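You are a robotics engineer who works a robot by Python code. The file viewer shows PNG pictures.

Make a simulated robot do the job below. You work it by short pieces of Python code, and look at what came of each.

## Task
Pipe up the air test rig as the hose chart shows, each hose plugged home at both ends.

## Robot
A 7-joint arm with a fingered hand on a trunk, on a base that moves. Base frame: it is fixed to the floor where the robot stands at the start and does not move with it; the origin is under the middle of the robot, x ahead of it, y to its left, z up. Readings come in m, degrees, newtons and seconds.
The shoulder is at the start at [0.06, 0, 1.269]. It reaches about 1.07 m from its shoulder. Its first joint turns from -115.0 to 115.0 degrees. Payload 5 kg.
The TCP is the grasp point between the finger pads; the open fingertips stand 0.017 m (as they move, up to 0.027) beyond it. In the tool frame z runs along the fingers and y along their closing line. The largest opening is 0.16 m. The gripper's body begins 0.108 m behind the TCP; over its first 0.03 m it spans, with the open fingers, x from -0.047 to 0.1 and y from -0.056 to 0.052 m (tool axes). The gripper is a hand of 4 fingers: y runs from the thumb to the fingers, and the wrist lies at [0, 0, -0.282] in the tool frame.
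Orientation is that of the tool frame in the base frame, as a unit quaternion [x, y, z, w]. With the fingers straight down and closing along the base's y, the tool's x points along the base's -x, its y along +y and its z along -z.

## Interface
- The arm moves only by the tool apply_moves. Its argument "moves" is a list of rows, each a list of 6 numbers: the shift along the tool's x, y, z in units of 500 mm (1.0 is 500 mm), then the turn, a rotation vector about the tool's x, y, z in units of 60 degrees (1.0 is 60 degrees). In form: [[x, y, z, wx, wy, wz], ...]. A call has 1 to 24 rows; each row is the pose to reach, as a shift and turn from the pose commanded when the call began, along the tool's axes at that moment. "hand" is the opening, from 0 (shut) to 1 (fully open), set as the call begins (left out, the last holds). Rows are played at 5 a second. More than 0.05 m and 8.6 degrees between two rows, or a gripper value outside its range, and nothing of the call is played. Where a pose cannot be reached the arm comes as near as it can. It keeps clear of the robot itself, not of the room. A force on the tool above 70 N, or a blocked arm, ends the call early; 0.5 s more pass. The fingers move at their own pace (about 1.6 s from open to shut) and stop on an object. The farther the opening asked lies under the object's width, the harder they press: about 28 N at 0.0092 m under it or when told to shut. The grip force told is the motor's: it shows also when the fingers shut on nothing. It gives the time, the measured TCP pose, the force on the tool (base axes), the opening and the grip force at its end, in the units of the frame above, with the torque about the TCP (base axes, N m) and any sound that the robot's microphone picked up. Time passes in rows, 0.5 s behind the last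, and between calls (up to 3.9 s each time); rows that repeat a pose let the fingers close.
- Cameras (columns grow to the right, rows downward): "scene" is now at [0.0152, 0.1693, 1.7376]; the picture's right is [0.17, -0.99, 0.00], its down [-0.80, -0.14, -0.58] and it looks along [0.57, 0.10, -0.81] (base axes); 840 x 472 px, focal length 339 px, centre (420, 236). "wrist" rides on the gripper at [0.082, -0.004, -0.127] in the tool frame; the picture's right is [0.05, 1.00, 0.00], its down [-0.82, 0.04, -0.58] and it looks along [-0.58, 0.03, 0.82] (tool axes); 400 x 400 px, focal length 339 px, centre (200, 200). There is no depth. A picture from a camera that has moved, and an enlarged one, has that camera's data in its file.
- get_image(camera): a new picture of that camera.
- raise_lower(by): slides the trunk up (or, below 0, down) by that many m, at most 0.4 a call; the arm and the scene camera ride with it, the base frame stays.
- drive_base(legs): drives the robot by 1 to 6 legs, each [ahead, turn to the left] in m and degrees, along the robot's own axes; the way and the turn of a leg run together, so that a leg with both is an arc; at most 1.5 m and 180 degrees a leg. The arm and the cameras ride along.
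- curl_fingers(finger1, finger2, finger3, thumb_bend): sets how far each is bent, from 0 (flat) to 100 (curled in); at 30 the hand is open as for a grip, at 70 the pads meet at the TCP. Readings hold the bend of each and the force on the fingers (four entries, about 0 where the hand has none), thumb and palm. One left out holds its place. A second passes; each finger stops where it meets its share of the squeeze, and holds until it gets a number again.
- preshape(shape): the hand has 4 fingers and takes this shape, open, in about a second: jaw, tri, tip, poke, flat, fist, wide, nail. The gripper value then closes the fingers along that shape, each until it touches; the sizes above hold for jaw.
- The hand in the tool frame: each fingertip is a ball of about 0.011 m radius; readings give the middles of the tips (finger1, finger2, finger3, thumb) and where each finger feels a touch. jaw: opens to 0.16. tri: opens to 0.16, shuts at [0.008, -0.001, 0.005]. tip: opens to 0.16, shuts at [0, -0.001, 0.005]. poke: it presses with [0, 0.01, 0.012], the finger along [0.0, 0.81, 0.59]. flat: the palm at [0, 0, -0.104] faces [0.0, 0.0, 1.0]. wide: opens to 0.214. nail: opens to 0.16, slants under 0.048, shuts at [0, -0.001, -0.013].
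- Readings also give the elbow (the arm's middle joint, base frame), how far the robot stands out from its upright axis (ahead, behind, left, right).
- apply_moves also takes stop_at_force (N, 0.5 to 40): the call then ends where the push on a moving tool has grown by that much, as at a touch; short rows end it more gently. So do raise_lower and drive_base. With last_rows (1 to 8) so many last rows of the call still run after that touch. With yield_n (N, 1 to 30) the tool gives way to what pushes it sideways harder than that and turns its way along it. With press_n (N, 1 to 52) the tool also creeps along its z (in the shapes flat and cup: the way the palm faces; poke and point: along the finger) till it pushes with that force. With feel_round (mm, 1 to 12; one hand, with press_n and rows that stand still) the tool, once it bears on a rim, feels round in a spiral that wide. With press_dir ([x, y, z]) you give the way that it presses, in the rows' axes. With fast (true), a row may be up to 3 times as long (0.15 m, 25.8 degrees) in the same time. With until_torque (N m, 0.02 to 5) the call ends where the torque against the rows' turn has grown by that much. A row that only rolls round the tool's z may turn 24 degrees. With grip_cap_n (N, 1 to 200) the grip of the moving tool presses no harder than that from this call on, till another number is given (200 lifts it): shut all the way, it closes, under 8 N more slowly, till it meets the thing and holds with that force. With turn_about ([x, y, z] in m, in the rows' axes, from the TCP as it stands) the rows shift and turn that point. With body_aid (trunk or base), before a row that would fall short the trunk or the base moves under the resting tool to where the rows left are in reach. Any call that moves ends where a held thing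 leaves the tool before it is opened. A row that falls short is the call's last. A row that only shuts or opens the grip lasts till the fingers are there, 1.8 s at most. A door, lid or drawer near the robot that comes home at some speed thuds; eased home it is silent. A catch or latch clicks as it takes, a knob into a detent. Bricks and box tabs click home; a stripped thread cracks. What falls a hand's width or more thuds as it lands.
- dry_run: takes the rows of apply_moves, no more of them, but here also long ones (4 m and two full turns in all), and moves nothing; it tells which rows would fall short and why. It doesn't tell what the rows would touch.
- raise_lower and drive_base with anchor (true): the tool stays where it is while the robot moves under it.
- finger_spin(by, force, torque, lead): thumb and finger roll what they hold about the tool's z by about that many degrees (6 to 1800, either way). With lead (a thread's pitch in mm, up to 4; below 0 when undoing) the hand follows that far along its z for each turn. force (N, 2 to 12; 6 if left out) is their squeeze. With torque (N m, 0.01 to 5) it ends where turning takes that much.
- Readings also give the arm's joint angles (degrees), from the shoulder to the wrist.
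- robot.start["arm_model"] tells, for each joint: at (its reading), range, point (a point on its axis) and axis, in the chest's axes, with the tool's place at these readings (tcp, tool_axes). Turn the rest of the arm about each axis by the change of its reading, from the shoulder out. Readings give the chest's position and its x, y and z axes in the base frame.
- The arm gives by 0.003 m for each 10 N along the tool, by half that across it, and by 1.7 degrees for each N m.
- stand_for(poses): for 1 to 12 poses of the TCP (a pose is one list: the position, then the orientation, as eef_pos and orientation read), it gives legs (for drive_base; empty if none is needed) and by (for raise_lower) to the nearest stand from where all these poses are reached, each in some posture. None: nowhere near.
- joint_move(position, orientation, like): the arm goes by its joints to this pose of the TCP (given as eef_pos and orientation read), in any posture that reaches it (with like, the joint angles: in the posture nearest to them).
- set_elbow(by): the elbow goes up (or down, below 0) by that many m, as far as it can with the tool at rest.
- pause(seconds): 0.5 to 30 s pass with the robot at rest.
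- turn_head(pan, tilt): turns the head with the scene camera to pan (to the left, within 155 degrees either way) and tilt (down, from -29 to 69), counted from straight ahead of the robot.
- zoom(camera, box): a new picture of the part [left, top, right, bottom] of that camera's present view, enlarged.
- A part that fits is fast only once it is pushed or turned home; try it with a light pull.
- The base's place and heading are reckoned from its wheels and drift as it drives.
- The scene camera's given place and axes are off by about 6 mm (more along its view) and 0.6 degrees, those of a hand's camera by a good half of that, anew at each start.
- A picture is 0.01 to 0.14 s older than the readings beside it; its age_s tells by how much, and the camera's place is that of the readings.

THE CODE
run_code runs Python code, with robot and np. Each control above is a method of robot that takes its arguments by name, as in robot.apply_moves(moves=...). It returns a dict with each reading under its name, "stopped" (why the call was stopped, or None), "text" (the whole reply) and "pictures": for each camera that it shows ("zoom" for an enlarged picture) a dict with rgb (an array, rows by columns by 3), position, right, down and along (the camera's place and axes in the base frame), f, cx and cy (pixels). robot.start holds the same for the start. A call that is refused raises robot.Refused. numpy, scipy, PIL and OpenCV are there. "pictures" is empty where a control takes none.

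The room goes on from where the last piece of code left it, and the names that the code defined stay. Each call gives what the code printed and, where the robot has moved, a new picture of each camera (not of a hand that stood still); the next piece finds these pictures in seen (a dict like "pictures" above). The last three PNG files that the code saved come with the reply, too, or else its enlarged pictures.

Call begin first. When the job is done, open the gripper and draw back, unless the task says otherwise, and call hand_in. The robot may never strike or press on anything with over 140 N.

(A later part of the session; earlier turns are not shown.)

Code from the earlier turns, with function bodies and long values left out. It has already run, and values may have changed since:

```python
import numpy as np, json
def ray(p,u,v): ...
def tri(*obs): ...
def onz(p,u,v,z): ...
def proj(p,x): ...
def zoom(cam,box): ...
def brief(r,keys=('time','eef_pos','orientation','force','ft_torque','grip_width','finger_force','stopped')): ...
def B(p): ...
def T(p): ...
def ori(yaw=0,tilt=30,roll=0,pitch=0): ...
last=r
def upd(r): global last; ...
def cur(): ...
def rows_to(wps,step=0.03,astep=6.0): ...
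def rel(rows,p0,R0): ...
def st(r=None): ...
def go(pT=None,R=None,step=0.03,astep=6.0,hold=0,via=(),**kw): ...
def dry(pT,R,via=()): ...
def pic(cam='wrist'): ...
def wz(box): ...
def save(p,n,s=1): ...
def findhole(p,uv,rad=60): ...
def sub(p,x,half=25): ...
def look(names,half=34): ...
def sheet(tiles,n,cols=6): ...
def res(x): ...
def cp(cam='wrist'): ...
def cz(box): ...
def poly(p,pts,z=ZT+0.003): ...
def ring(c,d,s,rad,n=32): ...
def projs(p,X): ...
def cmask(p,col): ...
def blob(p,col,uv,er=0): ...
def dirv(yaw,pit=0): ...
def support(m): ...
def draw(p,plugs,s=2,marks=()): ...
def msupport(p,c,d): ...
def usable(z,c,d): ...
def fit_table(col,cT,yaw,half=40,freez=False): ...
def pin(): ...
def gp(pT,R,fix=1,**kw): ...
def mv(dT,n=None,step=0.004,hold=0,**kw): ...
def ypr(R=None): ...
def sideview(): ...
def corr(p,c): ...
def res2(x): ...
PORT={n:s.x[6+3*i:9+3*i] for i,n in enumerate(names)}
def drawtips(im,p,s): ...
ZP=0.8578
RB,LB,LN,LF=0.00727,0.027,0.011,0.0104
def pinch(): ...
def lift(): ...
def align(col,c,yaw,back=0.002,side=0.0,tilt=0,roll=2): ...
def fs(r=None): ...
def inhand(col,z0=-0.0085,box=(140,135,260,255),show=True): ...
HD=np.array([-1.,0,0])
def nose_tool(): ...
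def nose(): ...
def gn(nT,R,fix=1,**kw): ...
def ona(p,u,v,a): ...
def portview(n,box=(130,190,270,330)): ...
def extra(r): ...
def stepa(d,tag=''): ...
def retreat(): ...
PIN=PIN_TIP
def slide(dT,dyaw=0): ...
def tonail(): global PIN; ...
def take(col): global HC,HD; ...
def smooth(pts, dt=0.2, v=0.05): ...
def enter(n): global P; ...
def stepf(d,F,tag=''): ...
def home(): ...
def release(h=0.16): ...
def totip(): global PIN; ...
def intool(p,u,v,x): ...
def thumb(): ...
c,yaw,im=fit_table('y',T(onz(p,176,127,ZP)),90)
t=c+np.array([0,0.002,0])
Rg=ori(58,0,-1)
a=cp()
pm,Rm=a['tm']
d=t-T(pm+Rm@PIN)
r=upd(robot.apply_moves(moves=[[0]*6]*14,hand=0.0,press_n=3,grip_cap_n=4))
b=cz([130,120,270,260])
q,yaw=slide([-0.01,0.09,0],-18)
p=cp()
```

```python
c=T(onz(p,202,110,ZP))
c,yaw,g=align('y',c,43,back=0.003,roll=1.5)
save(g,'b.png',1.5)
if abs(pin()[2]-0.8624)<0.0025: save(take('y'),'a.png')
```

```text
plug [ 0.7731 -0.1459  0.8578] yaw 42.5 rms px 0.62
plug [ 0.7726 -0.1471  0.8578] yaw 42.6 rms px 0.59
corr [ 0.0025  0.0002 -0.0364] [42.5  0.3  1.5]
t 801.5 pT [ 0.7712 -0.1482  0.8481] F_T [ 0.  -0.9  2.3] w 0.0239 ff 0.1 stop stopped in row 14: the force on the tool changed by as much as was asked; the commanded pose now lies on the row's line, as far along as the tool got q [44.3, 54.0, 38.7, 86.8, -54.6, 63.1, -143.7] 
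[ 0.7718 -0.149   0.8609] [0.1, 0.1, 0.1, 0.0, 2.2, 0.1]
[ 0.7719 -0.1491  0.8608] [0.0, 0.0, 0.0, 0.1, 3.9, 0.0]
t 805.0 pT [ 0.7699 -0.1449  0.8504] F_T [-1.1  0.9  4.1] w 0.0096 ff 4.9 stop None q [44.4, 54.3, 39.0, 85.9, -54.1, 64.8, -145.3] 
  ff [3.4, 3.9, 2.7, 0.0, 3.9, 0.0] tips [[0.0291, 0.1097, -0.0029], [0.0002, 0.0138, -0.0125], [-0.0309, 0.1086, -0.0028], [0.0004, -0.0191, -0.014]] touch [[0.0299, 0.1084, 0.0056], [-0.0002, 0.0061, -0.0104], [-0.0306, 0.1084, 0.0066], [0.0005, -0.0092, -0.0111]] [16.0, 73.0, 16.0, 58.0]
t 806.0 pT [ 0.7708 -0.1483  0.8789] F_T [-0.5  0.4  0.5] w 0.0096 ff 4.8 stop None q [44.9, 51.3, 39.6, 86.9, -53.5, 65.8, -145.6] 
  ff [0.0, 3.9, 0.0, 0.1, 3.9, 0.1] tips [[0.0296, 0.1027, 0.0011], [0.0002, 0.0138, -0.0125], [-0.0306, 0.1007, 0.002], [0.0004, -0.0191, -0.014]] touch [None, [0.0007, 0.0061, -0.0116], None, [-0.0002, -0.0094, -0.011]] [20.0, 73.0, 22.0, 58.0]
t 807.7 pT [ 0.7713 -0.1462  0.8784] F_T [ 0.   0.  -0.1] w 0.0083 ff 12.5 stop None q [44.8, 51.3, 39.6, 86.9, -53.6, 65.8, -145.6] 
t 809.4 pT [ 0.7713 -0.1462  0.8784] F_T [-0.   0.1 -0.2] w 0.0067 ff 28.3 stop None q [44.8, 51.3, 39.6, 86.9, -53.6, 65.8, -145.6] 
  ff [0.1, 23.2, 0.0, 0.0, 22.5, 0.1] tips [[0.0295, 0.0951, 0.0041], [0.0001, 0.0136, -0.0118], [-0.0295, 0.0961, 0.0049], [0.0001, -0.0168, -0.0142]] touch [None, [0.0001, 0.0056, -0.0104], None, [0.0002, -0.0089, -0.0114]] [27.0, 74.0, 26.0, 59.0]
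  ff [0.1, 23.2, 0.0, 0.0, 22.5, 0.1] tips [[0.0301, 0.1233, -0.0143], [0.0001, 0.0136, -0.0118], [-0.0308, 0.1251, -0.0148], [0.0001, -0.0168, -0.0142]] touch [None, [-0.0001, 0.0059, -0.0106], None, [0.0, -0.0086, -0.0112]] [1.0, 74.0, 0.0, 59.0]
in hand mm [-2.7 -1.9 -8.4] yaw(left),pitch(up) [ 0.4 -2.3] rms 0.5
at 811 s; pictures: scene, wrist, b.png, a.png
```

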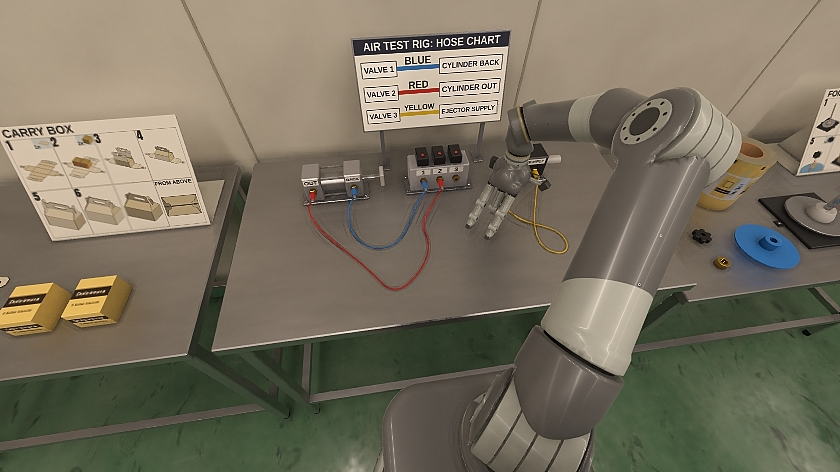

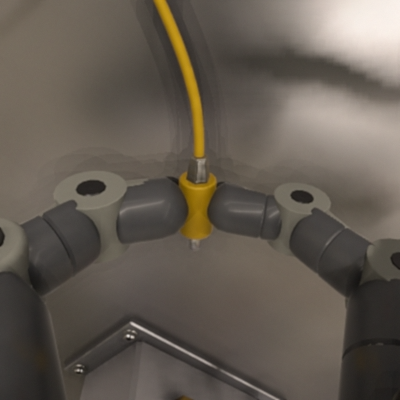

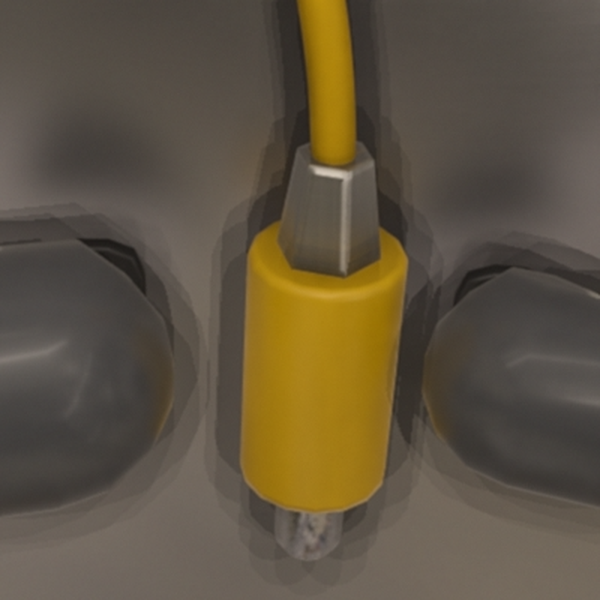

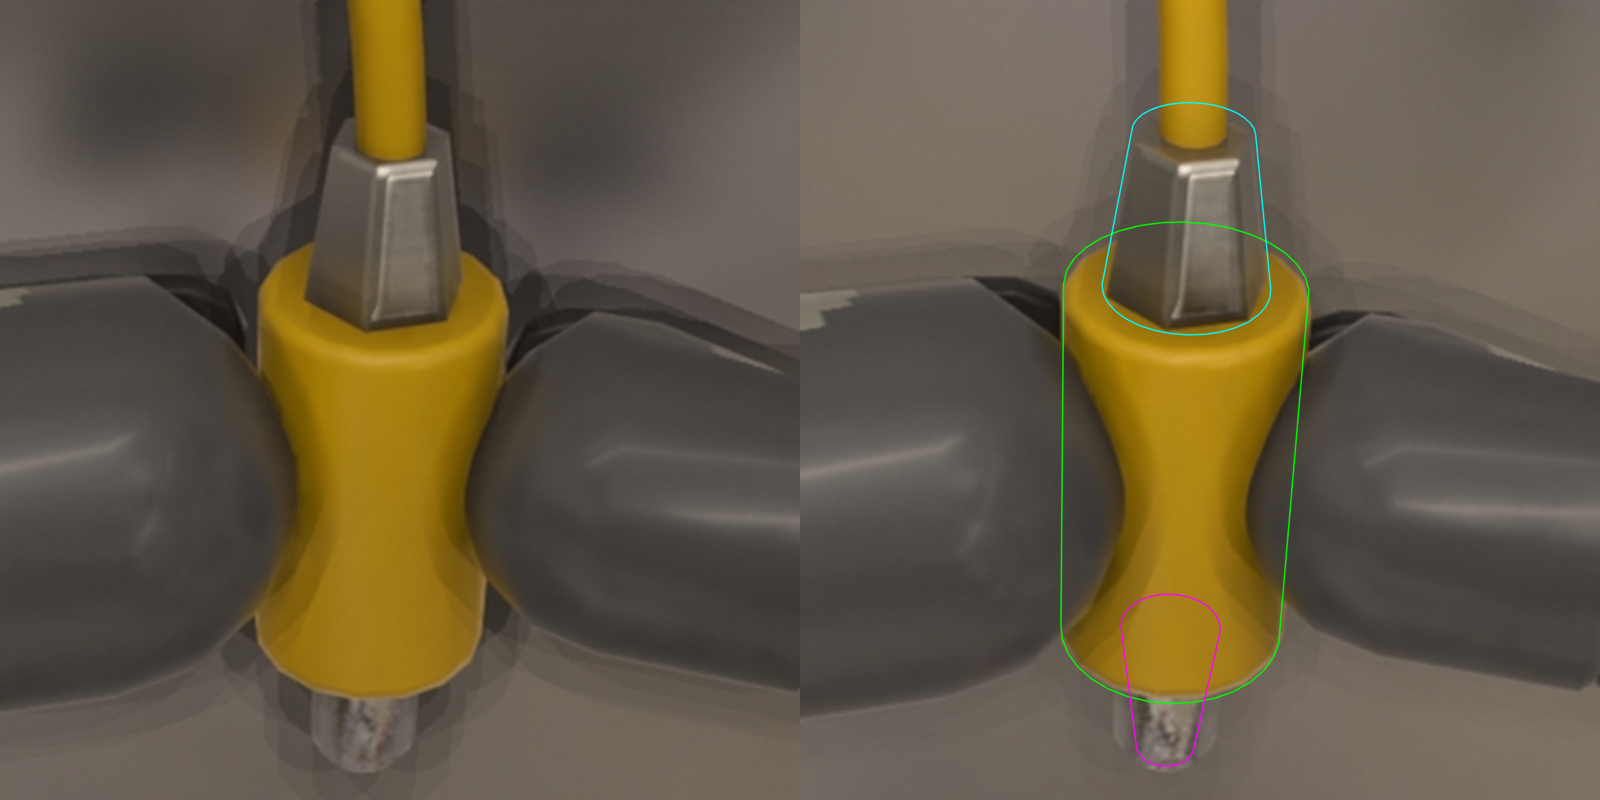

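```python
r=gn([0.70,-0.04,0.96],ori(55,0,0),step=0.005,astep=3,fix=0,stop_at_force=2.5);st()
a=zoom('scene',[420,150,620,290])
r=gn([0.66,0.05,1.0],ori(65,5,0),step=0.005,astep=3,fix=0,stop_at_force=2.5);st()
b=zoom('scene',[420,150,620,290]);save(np.vstack([a['rgb'],b['rgb']]),'a.png')
```

```text
t 818.2 pT [ 0.6814 -0.0625  0.9518] F_T [ 0.4  0.  -0.4] w 0.1293 ff 22.4 stop None q [51.5, 33.3, 49.4, 109.1, -48.3, 61.5, -148.1] 
t 822.8 pT [0.6489 0.0269 0.9896] F_T [-0.2 -0.  -0.5] w 0.1293 ff 22.6 stop None q [57.6, 26.4, 62.4, 117.5, -40.6, 58.4, -152.6]
at 823 s; pictures: scene, wrist, a.png
```

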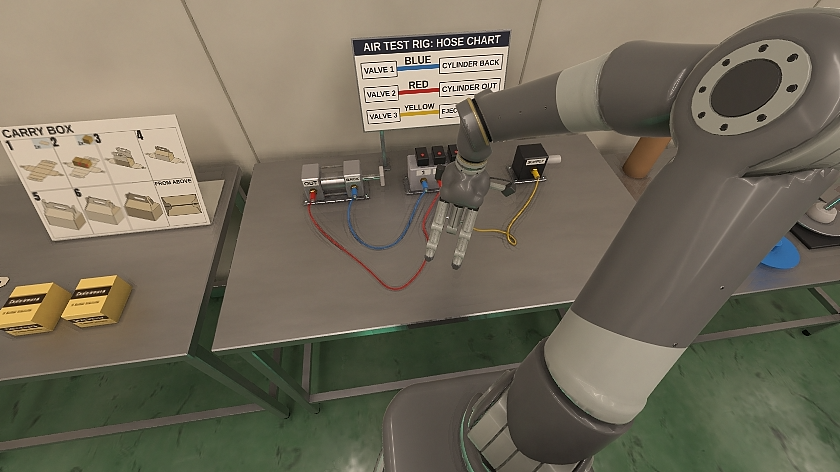

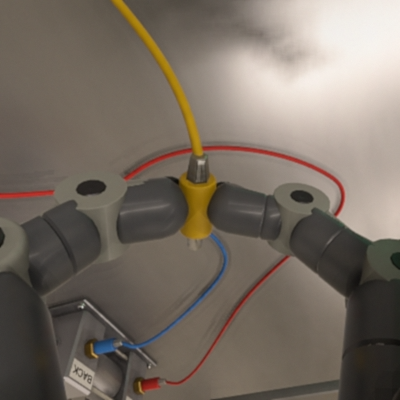

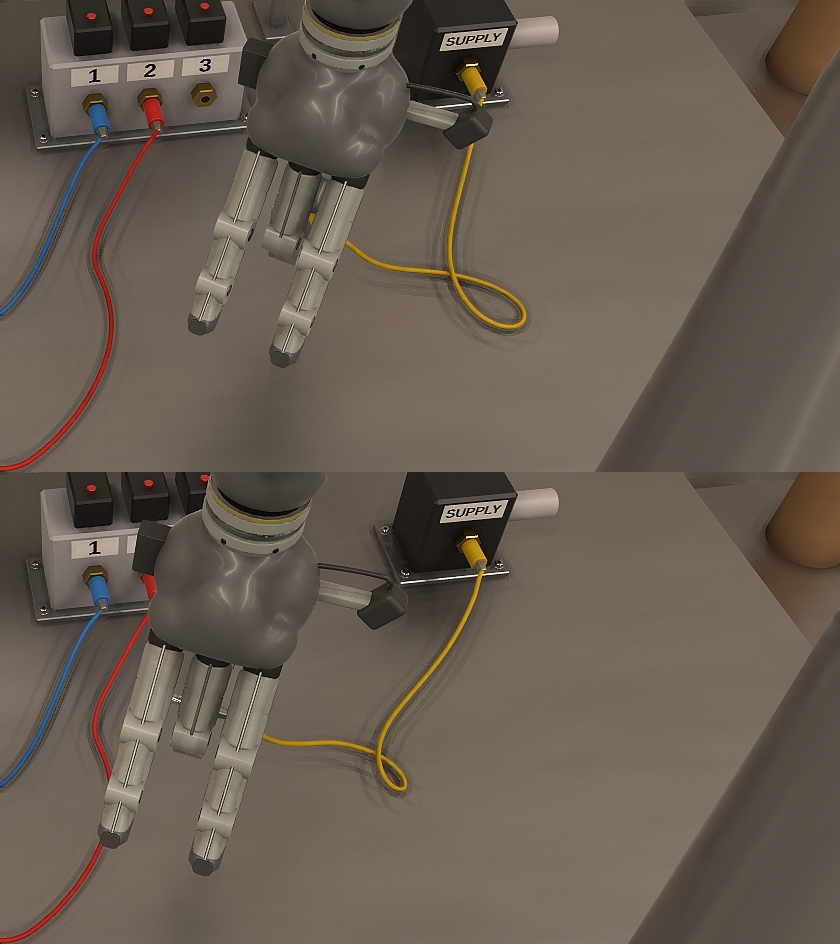

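```python
ims=[]
for k in range(3):
    r=mv([-0.012,0.019,0.01],step=0.004,hold=3,stop_at_force=2);st()
    ims.append(zoom('scene',[440,165,560,265])['rgb'][::1])
    if r['stopped'] or np.linalg.norm(r.get('mean force',r['force']))>1.2: break
save(np.vstack(ims),'a.png',0.8)
```

```text
t 825.0 pT [0.636  0.0464 0.9985] F_T [ 0.2 -0.4 -0. ] w 0.1293 ff 22.5 stop None q [58.6, 23.7, 65.1, 119.3, -38.1, 58.5, -152.0] 
t 827.2 pT [0.625 0.064 1.009] F_T [-0.1 -0.1 -0.4] w 0.1293 ff 21.9 stop None q [59.8, 21.0, 67.9, 120.8, -35.6, 58.7, -151.6] 
t 829.4 pT [0.613  0.0828 1.0192] F_T [-0.2  0.3  0.1] w 0.1293 ff 23.0 stop None q [61.5, 17.9, 71.4, 122.3, -32.5, 58.8, -151.4]
at 829 s; pictures: scene, wrist, a.png
```

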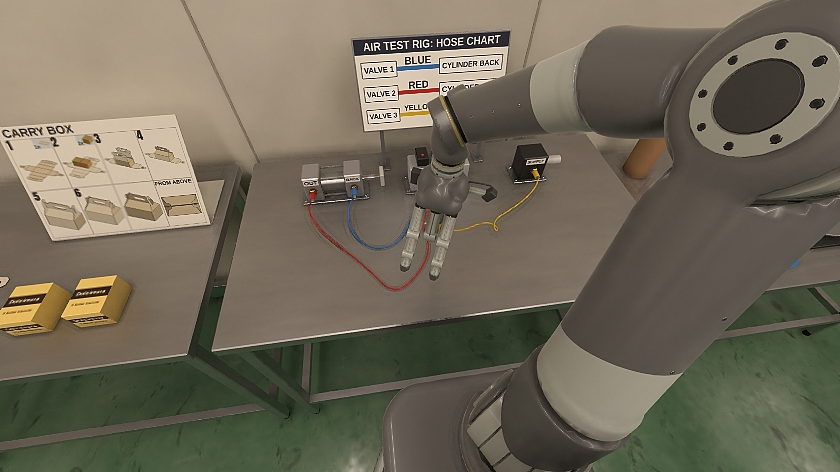

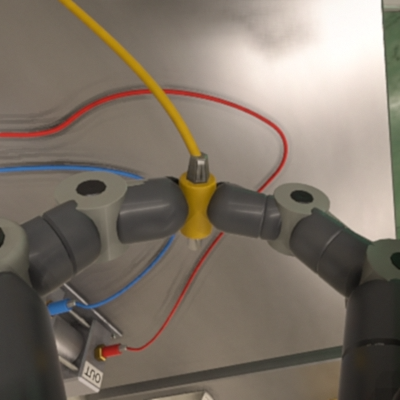

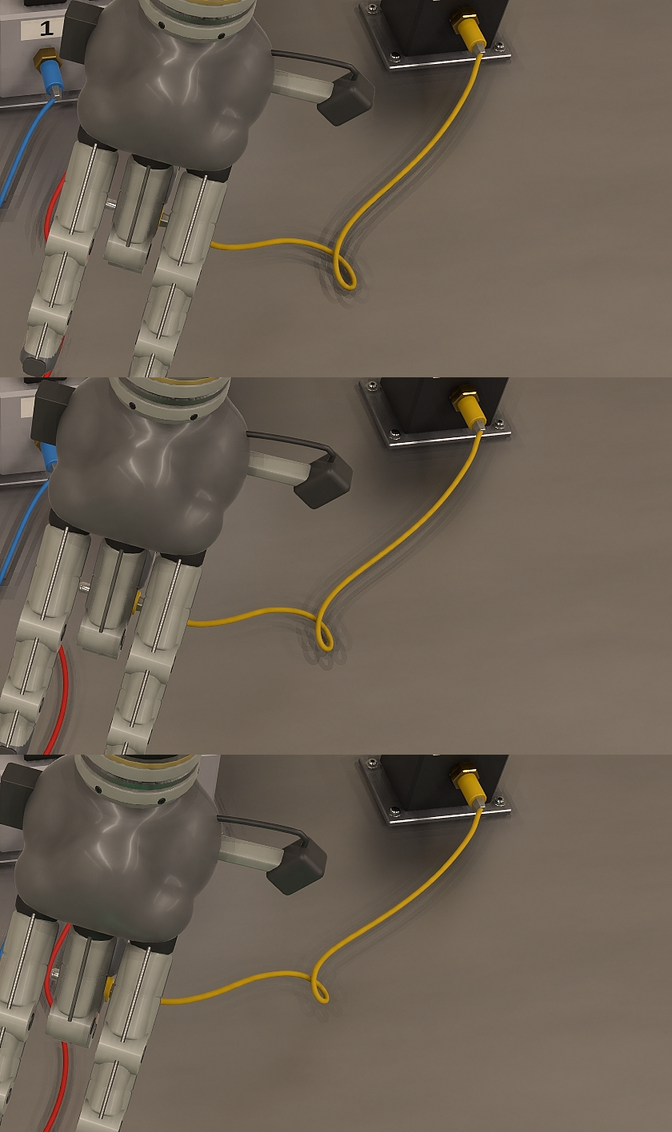

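```python
gn([0.72,-0.06,0.96],ori(40,0,0),step=0.008,astep=3,fix=0);st()
Ri=ori(0,0,50);P=PORT['V3']
dry(P+[0.016,0,0]-T(Ri@nose_tool()),Ri,via=[(P+[-0.09,-0.01,0.03],Ri)])
gn(P+[-0.08,-0.01,0.035],Ri,step=0.008,astep=3,fix=0,hold=3);st();fs();print(last['elbow'])
HC,d,im0=inhand('y');save(im0,'a.png')
```

```text
t 835.4 pT [ 0.6974 -0.0738  0.952 ] F_T [-0.3 -0.4  0.9] w 0.1293 ff 22.5 stop None q [49.5, 34.4, 46.4, 105.9, -47.3, 62.1, -136.3] 
every row is in reach
fingertips at the last pose, as now bent (base frame): [[0.762, 0.377, 0.999], [0.817, 0.325, 0.913], [0.817, 0.401, 1.001], [0.826, 0.306, 0.891]]
t 840.7 pT [ 0.7822 -0.0421  0.9318] F_T [-0.2 -0.1 -0.1] w 0.1293 ff 22.2 stop None q [54.0, 65.6, 48.5, 74.3, -21.8, 85.6, -136.7] 
  ff [0.0, 22.8, 0.0, 0.0, 21.8, 0.1] tips [[0.0301, 0.1233, -0.0143], [0.0003, 0.0121, -0.0118], [-0.0308, 0.1251, -0.0148], [0.0001, -0.0168, -0.0142]] touch [None, [-0.0001, 0.0048, -0.0114], None, [-0.0002, -0.0089, -0.0099]] [1.0, 74.0, 0.0, 59.0]
[0.4836, -0.037, 1.2712]
in hand mm [-2.4 -2.  -8.4] yaw(left),pitch(up) [ 0.2 -4.3] rms 1.3
at 841 s; pictures: scene, wrist, a.png
```

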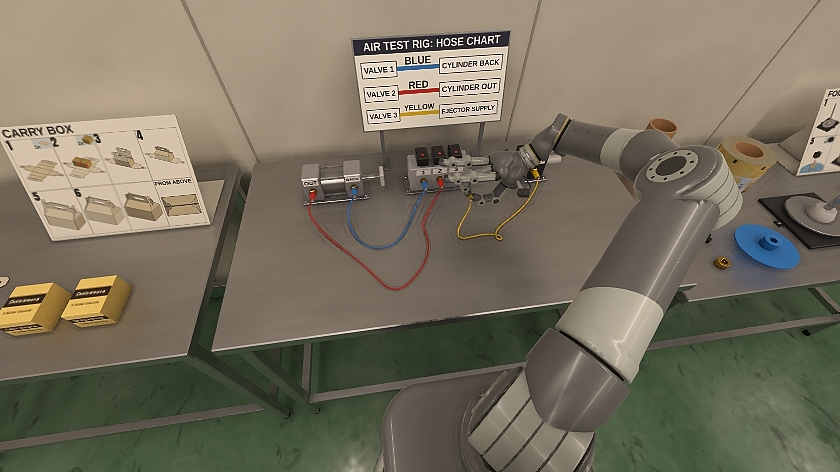

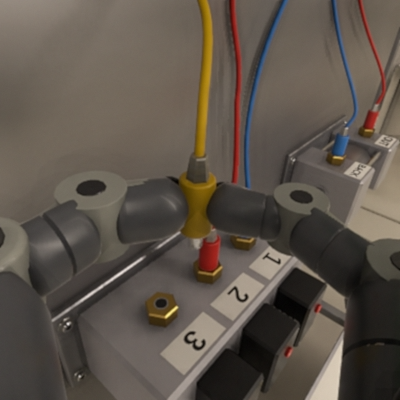

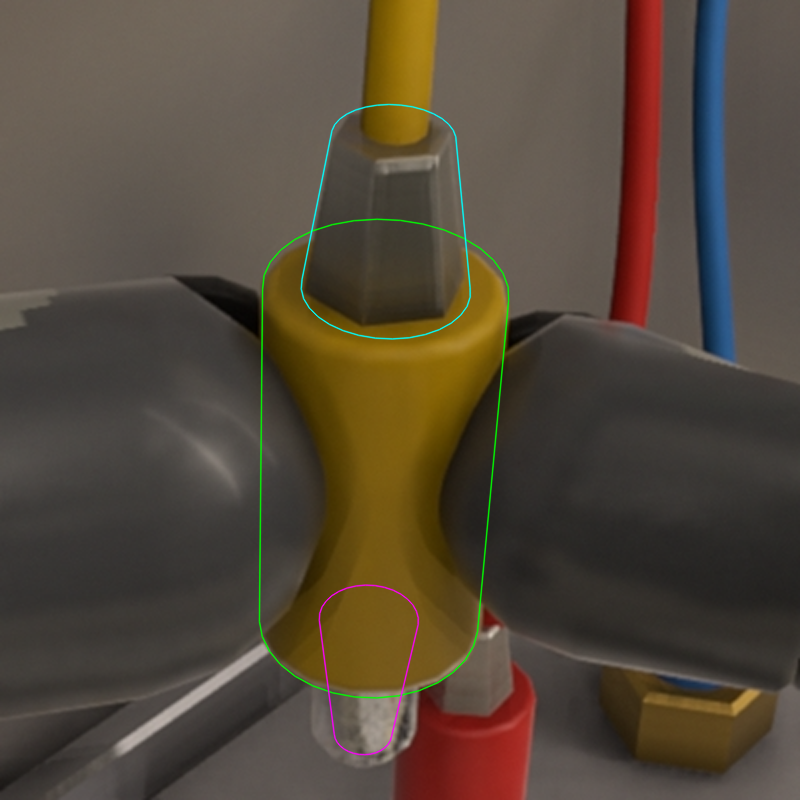

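```python
save(zoom('scene',[450,185,545,255]),'b.png',1.5)
```

```text
at 841 s; pictures: b.png
```

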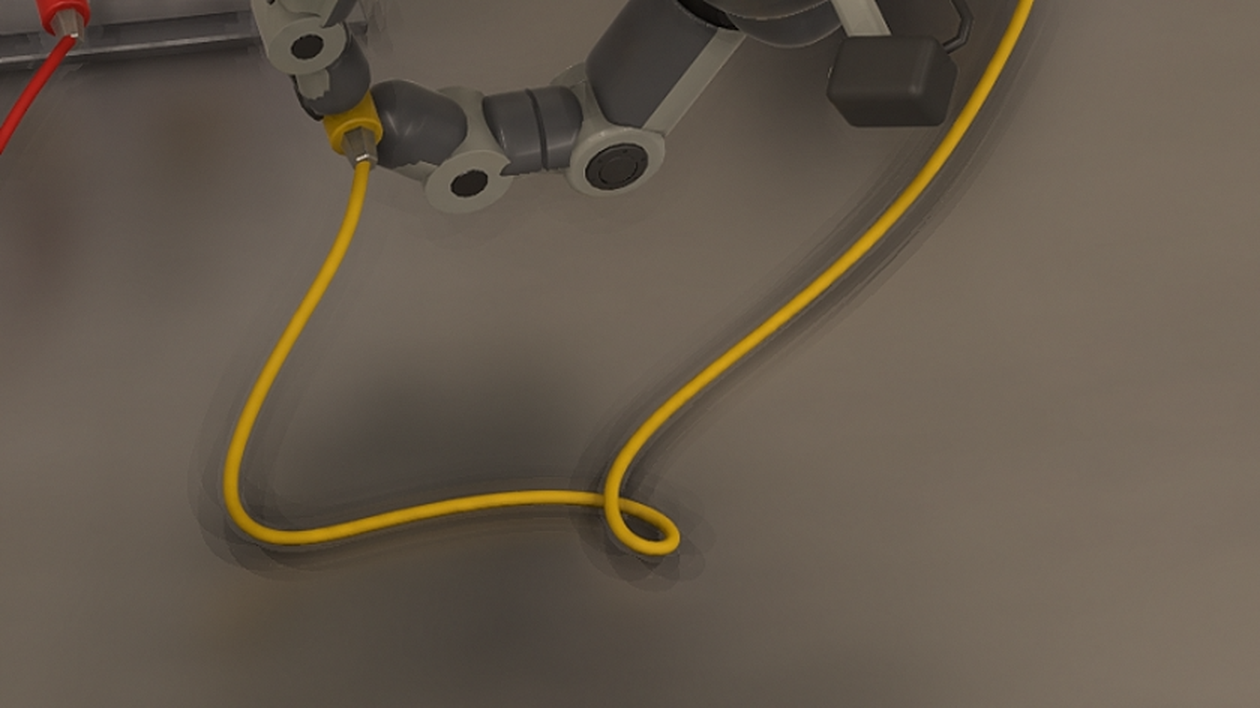

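```python
gn([0.72,-0.03,0.97],ori(40,0,10),step=0.01,astep=4,fix=0)
r=gn([0.625,0.10,1.025],ori(62,10,0),step=0.005,astep=3,fix=0,stop_at_force=2.5);st()
SF=PORT['SUP']-[0.038,0,0]
def span():
    p0,R0=cur();return np.linalg.norm(T(p0+R0@(HC-HD*(LB/2+LF)))-SF)
print(span());ims=[]
for k in range(4):
    r=mv([-0.0066,0.0093,0.0035],step=0.002,hold=3,stop_at_force=2);st();print(span())
    ims.append(zoom('scene',[440,190,540,245])['rgb'][80:400])
    if r['stopped'] or np.linalg.norm(r.get('mean force',r['force']))>1.2: break
save(np.vstack(ims),'a.png',0.9)
```

```text
t 851.6 pT [0.6108 0.0809 1.0105] F_T [-0.  -0.9 -1.1] w 0.1293 ff 21.8 stop None q [69.4, 18.9, 76.0, 125.6, -27.9, 52.2, -151.6] 
0.4428499852299105
t 853.5 pT [0.6043 0.09   1.016 ] F_T [-0.  -0.4 -0.1] w 0.1293 ff 22.3 stop None q [70.9, 17.6, 78.5, 126.2, -26.3, 52.4, -151.6] 
0.4550803693576713
t 855.5 pT [0.5972 0.098  1.0186] F_T [ 0.1 -0.2 -0.3] w 0.1293 ff 21.6 stop None q [73.4, 16.0, 81.7, 127.1, -24.5, 52.4, -151.9] 
0.4660319061285556
t 857.5 pT [0.5909 0.1082 1.0224] F_T [ 0.1 -0.4 -0.3] w 0.1293 ff 21.9 stop None q [75.2, 14.7, 84.6, 127.9, -23.0, 52.3, -151.5] 
0.4785904815690987
t 859.5 pT [0.5843 0.1176 1.0258] F_T [ 0.6 -0.2 -0.1] w 0.1293 ff 21.7 stop None q [78.6, 13.4, 89.0, 128.7, -21.5, 52.4, -151.5] 
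0.4906039566536132
at 860 s; pictures: scene, wrist, a.png
```

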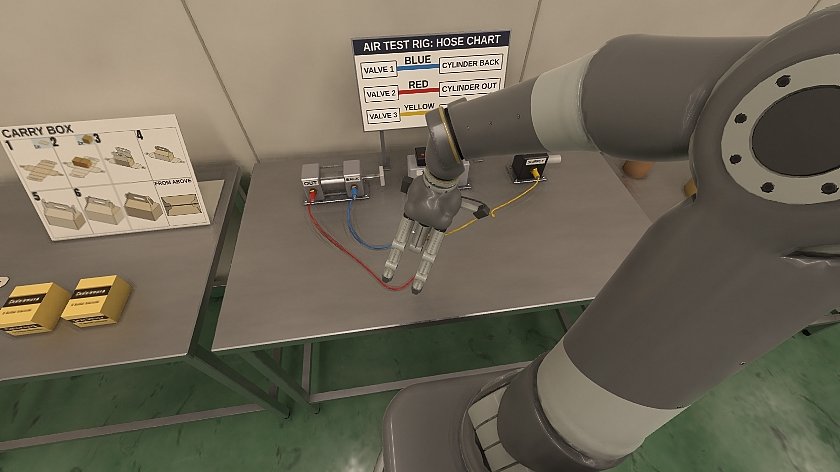

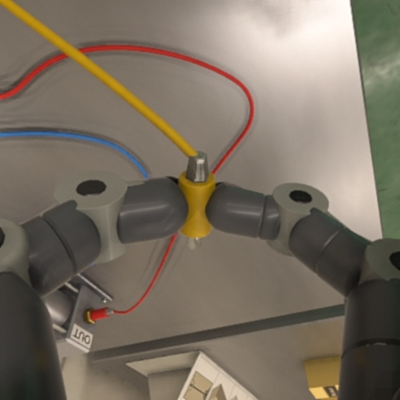

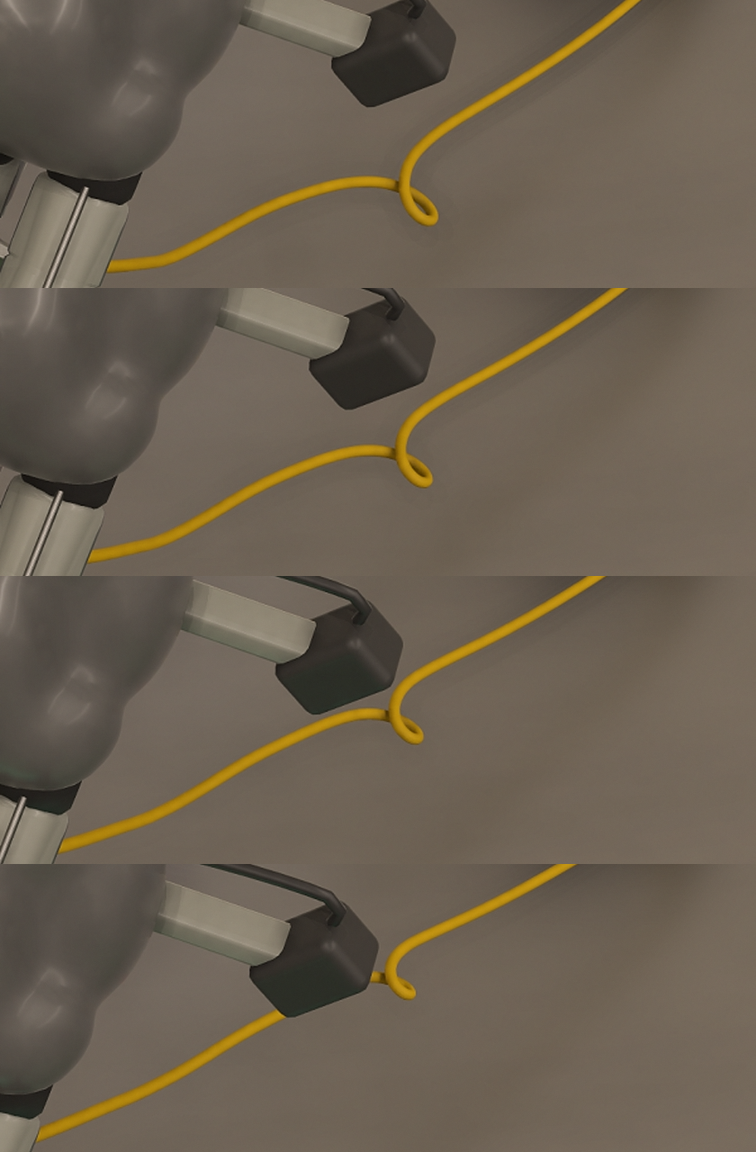

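```python
ims=[]
for k in range(4):
    r=mv([-0.0045,0.0085,0.003],step=0.002,hold=4,stop_at_force=2);st();print(span())
    ims.append(zoom('scene',[440,180,540,240])['rgb'][60:380])
    if r['stopped'] or np.linalg.norm(r.get('mean force',r['force']))>1.3: break
save(np.vstack(ims),'a.png',0.9)
```

```text
t 861.7 pT [0.5784 0.1251 1.0281] F_T [ 0.4 -0.7 -0.4] w 0.1293 ff 21.5 stop None q [81.0, 12.8, 92.5, 129.2, -20.7, 52.5, -150.8] 
0.500394958983019
t 863.9 pT [0.5757 0.1349 1.0325] F_T [ 0.7 -0.7 -0.1] w 0.1293 ff 22.5 stop None q [82.8, 12.4, 95.6, 129.3, -20.5, 53.0, -149.9] 
0.5107062153135041
t 866.1 pT [0.5719 0.1435 1.0359] F_T [ 0.9 -1.3 -0.7] w 0.1293 ff 22.3 stop None q [84.7, 12.4, 98.9, 129.5, -20.6, 53.3, -148.5] 
0.5204232801012232
at 866 s; pictures: scene, wrist, a.png
```

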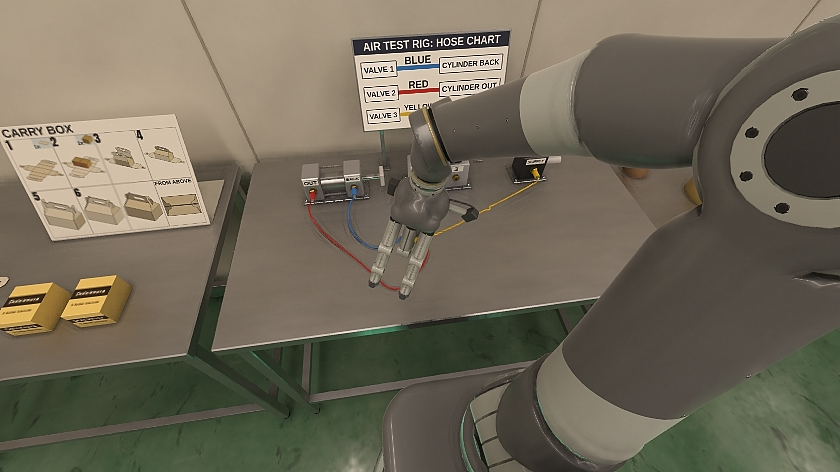

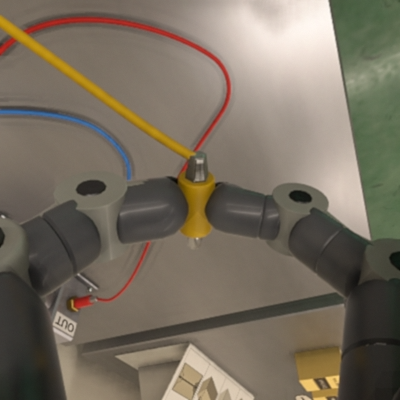

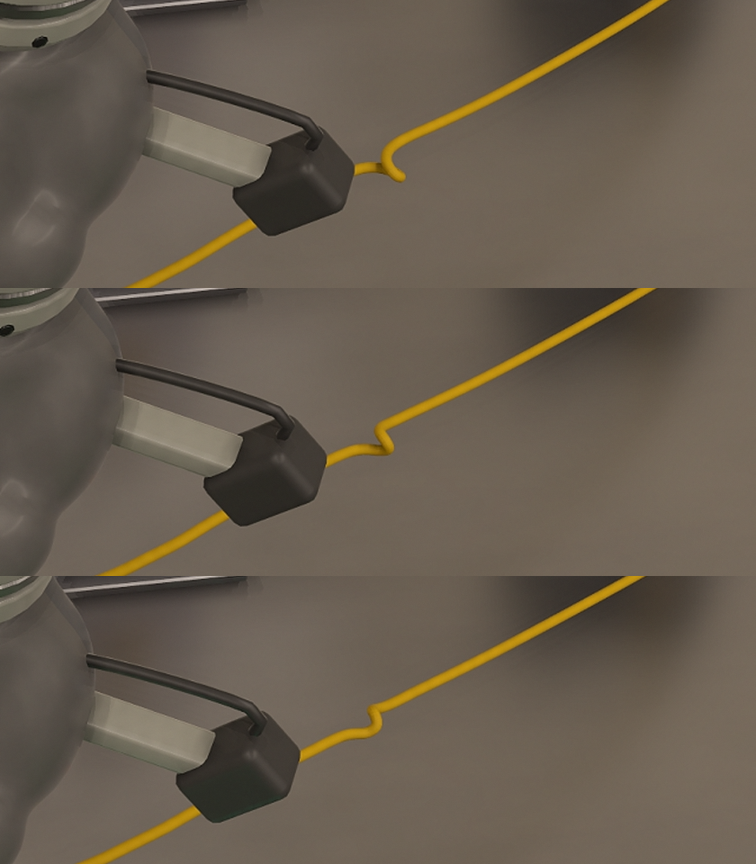

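```python
r=mv([-0.003,0.0055,0.002],step=0.001,hold=4,stop_at_force=1.5);st();print(span())
a=zoom('scene',[440,180,540,240])
gn([0.62,0.08,0.98],ori(55,5,0),step=0.008,astep=3,fix=0);st()
gn([0.70,-0.02,0.94],ori(35,0,0),step=0.008,astep=3,fix=0);st()
gn(P+[-0.08,-0.01,0.035],Ri,step=0.008,astep=3,fix=0,hold=3);st();fs();print(last['elbow'])
b=zoom('scene',[440,170,560,270]);save(np.vstack([a['rgb'],b['rgb']]),'b.png')
HC,d,im0=inhand('y');save(im0,'a.png')
```

```text
t 868.5 pT [0.5671 0.1481 1.038 ] F_T [ 1.2 -1.9 -0.6] w 0.1294 ff 22.1 stop None q [86.1, 12.7, 101.5, 129.9, -21.1, 53.5, -147.1] 
0.527329950768528
t 872.0 pT [0.6036 0.0592 0.9688] F_T [-0.7 -0.7 -0.4] w 0.1293 ff 22.3 stop None q [58.2, 20.1, 64.2, 127.5, -34.3, 48.7, -137.9] 
t 875.6 pT [ 0.6753 -0.0339  0.9312] F_T [-0.2  0.6  0. ] w 0.1293 ff 22.0 stop None q [45.9, 32.1, 45.1, 112.5, -45.7, 56.1, -123.6] 
t 880.5 pT [ 0.7822 -0.0385  0.9309] F_T [ 0.1  0.3 -0.4] w 0.1292 ff 22.7 stop None q [54.3, 65.8, 49.1, 74.7, -22.0, 85.4, -136.3] 
  ff [0.1, 23.5, 0.1, 0.0, 21.7, 0.0] tips [[0.0301, 0.1233, -0.0143], [0.0003, 0.0121, -0.0118], [-0.0308, 0.1251, -0.0148], [0.0001, -0.0168, -0.0142]] touch [None, [0.0006, 0.0049, -0.0088], None, [-0.0002, -0.009, -0.0102]] [1.0, 74.0, 0.0, 59.0]
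[0.4837, -0.0444, 1.2744]
in hand mm [-2.2 -2.2 -8.2] yaw(left),pitch(up) [ 0.3 -5.8] rms 1.26
at 881 s; pictures: scene, wrist, b.png, a.png
```

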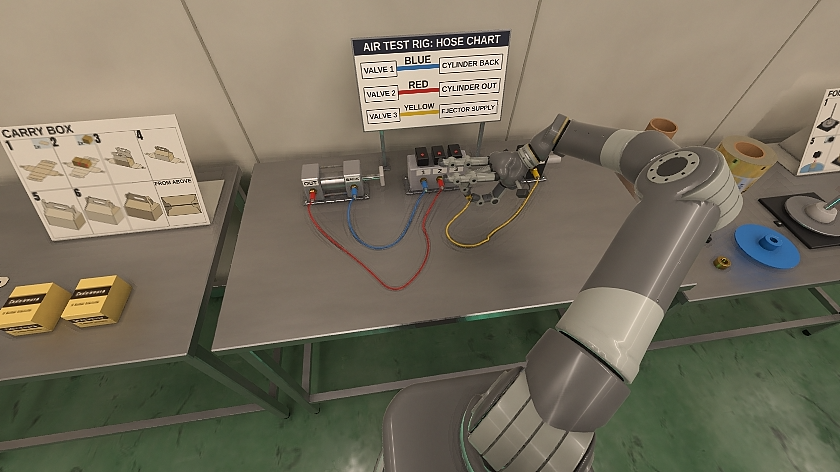

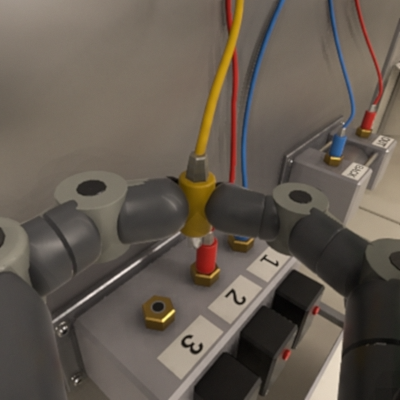

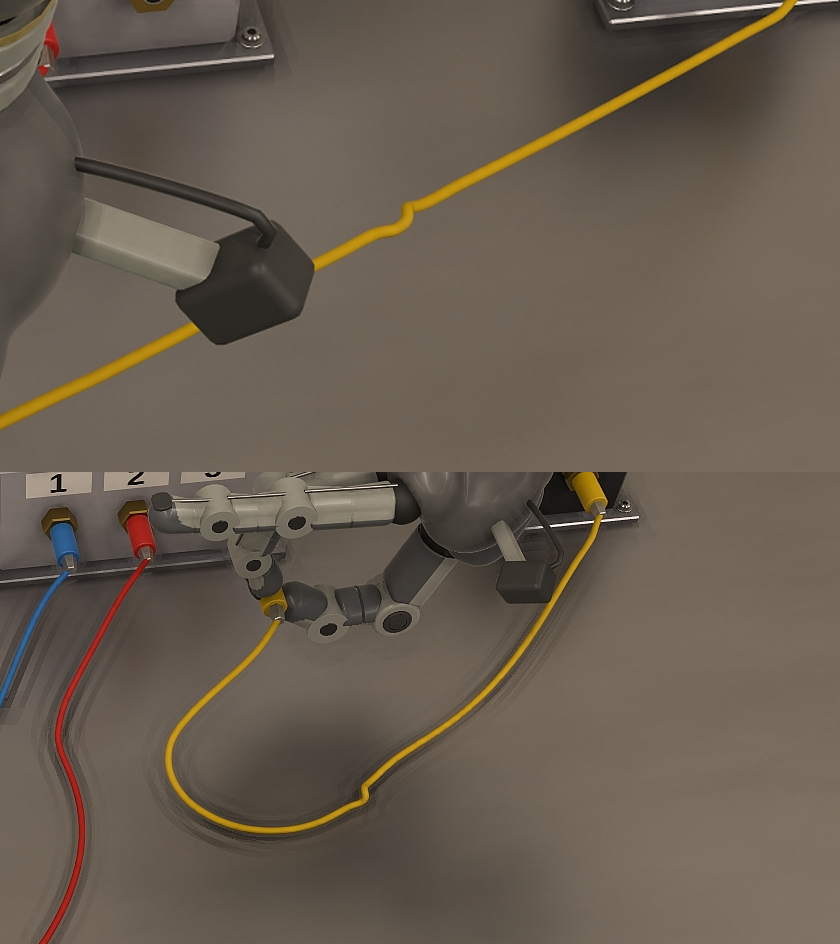

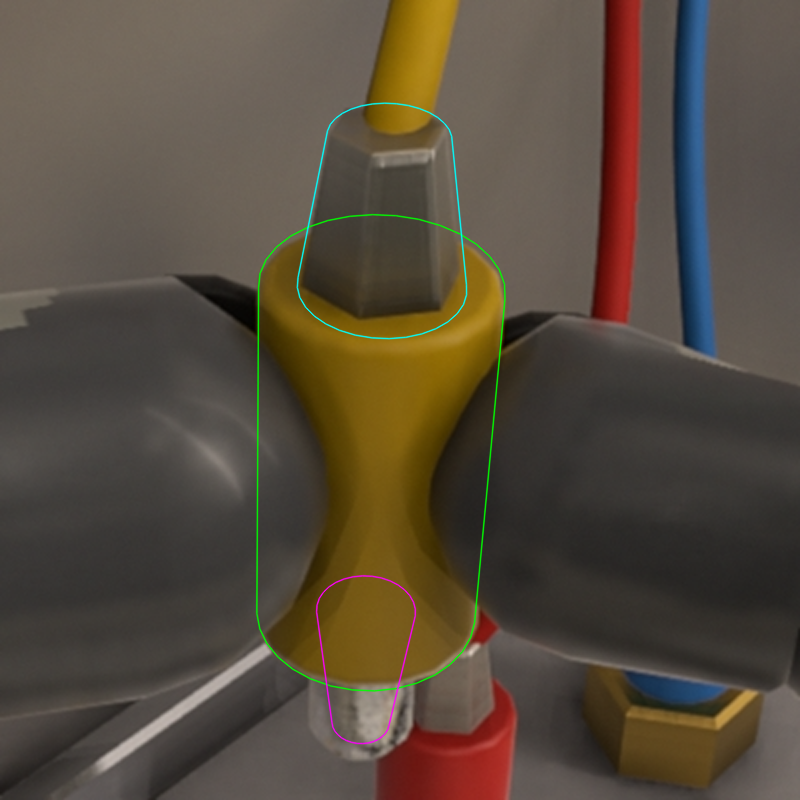

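```python
HC,d,im0=inhand('y',z0=-0.007)
gn(P+[-0.045,-0.003,0.008],Ri,step=0.006,fix=0,stop_at_force=4);st()
gn(P+[-0.02,0,0],Ri,step=0.005,hold=3,fix=2);st();print(nose(),ypr());fs()
im,X,N=portview('V3');save(np.hstack([im0,im]),'a.png')
save(zoom('scene',[400,130,520,210]),'b.png')
```

```text
in hand mm [-3.  -2.2 -7. ] yaw(left),pitch(up) [ 0.3 -3.6] rms 1.2
t 882.7 pT [ 0.8184 -0.0343  0.905 ] F_T [ 1.5 -0.5 -0.9] w 0.1292 ff 22.8 stop None q [48.8, 70.9, 47.4, 65.5, -23.7, 87.6, -136.4] 
t 886.0 pT [ 0.8424 -0.0303  0.8967] F_T [-0.1  0.3 -0.4] w 0.1292 ff 22.9 stop None q [44.9, 73.9, 46.6, 58.4, -25.2, 90.9, -137.5] 
[ 0.8699 -0.037   0.8995] [ 0.2 -0.2 49.9]
  ff [0.0, 23.6, 0.0, 0.1, 21.5, 0.0] tips [[0.0301, 0.1233, -0.0143], [0.0003, 0.0121, -0.0118], [-0.0308, 0.1251, -0.0148], [0.0001, -0.0168, -0.0142]] touch [None, [0.0006, 0.0045, -0.0093], None, [0.0005, -0.0089, -0.0106]] [1.0, 74.0, 0.0, 59.0]
hole seen [ 0.8895 -0.0379  0.901 ] minus map [ 0.     -0.0006  0.0006] hole-nose [ 0.0204 -0.0012  0.0008]
at 886 s; pictures: scene, wrist, a.png, b.png
```

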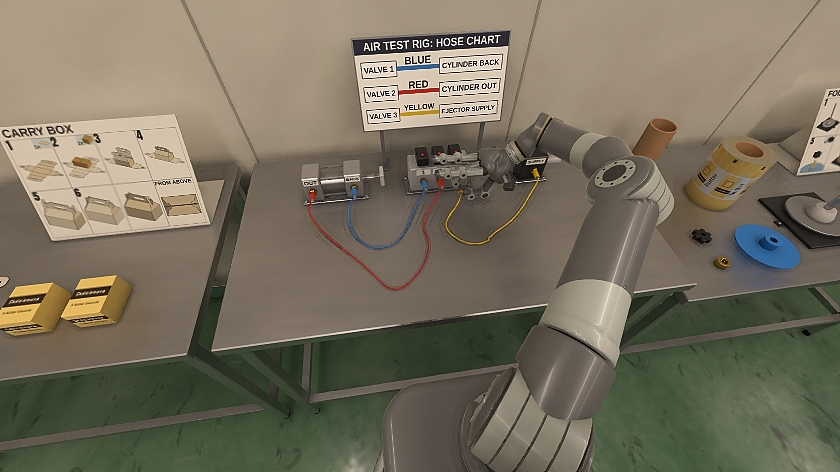

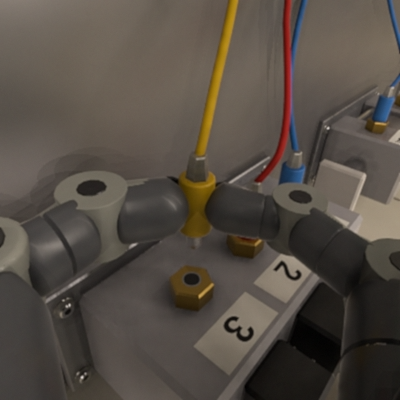

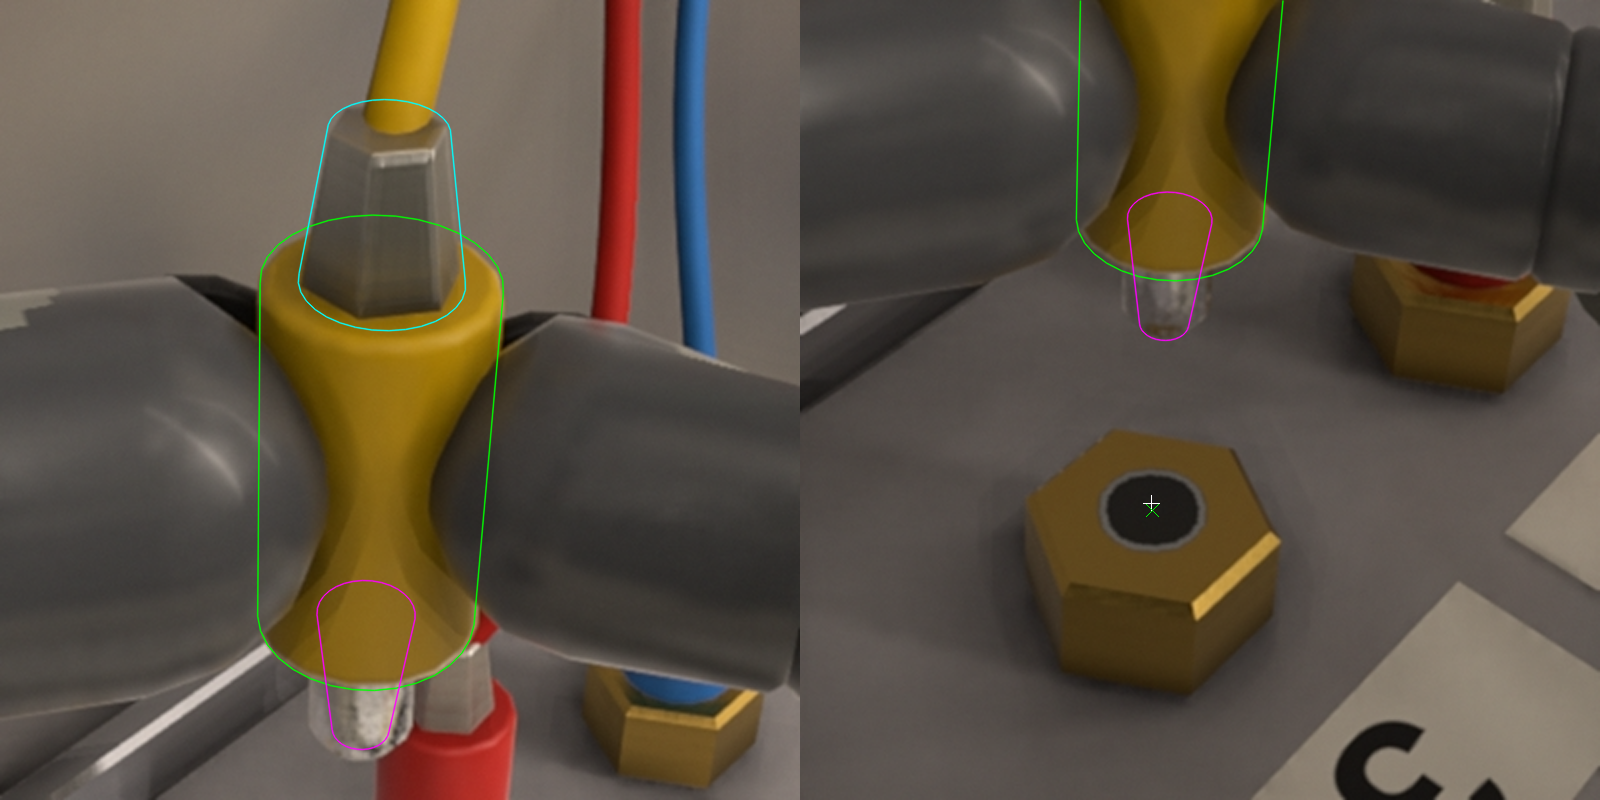

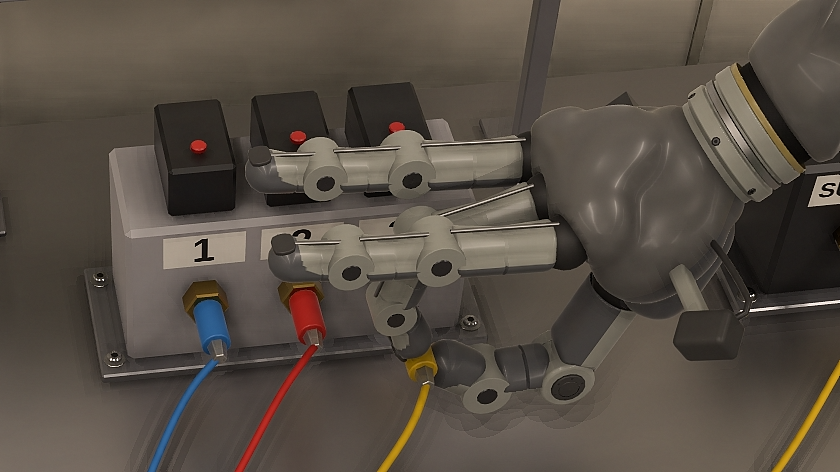

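```python
save(enter('V3'),'a.png')
```

```text
hole seen [ 0.8895 -0.0379  0.901 ] minus map [ 0.     -0.0006  0.0006] hole-nose [ 0.0204 -0.0012  0.0008]
hole seen [ 0.8895 -0.0389  0.9001] minus map [ 0.     -0.0016 -0.0003] hole-nose [ 0.0065  0.0003 -0.0001]
nudged [0.0065 0.0011 0.0001]
t 891.3 pT [ 0.868  -0.0303  0.8974] F_T [-2.1 -0.3 -0.2] w 0.129 ff 21.7 stop stopped in row 14: the force on the tool changed by as much as was asked; the commanded pose now lies on the row's line, as far along as the tool got q [40.4, 77.2, 45.6, 48.5, -27.3, 96.7, -139.2] 
depth 6.1
  ff [0.0, 22.0, 0.1, 0.1, 22.0, 0.1] tips [[0.0301, 0.1233, -0.0143], [0.0003, 0.0121, -0.0118], [-0.0308, 0.1251, -0.0148], [0.0001, -0.0168, -0.0142]] touch [None, [0.0001, 0.005, -0.0077], None, [0.0008, -0.008, -0.0102]] [1.0, 74.0, 0.0, 59.0]
hole seen [ 0.8895 -0.0399  0.9018] minus map [ 0.     -0.0025  0.0014] hole-nose [-0.0056 -0.0027  0.0019]
at 891 s; pictures: scene, wrist, a.png
```

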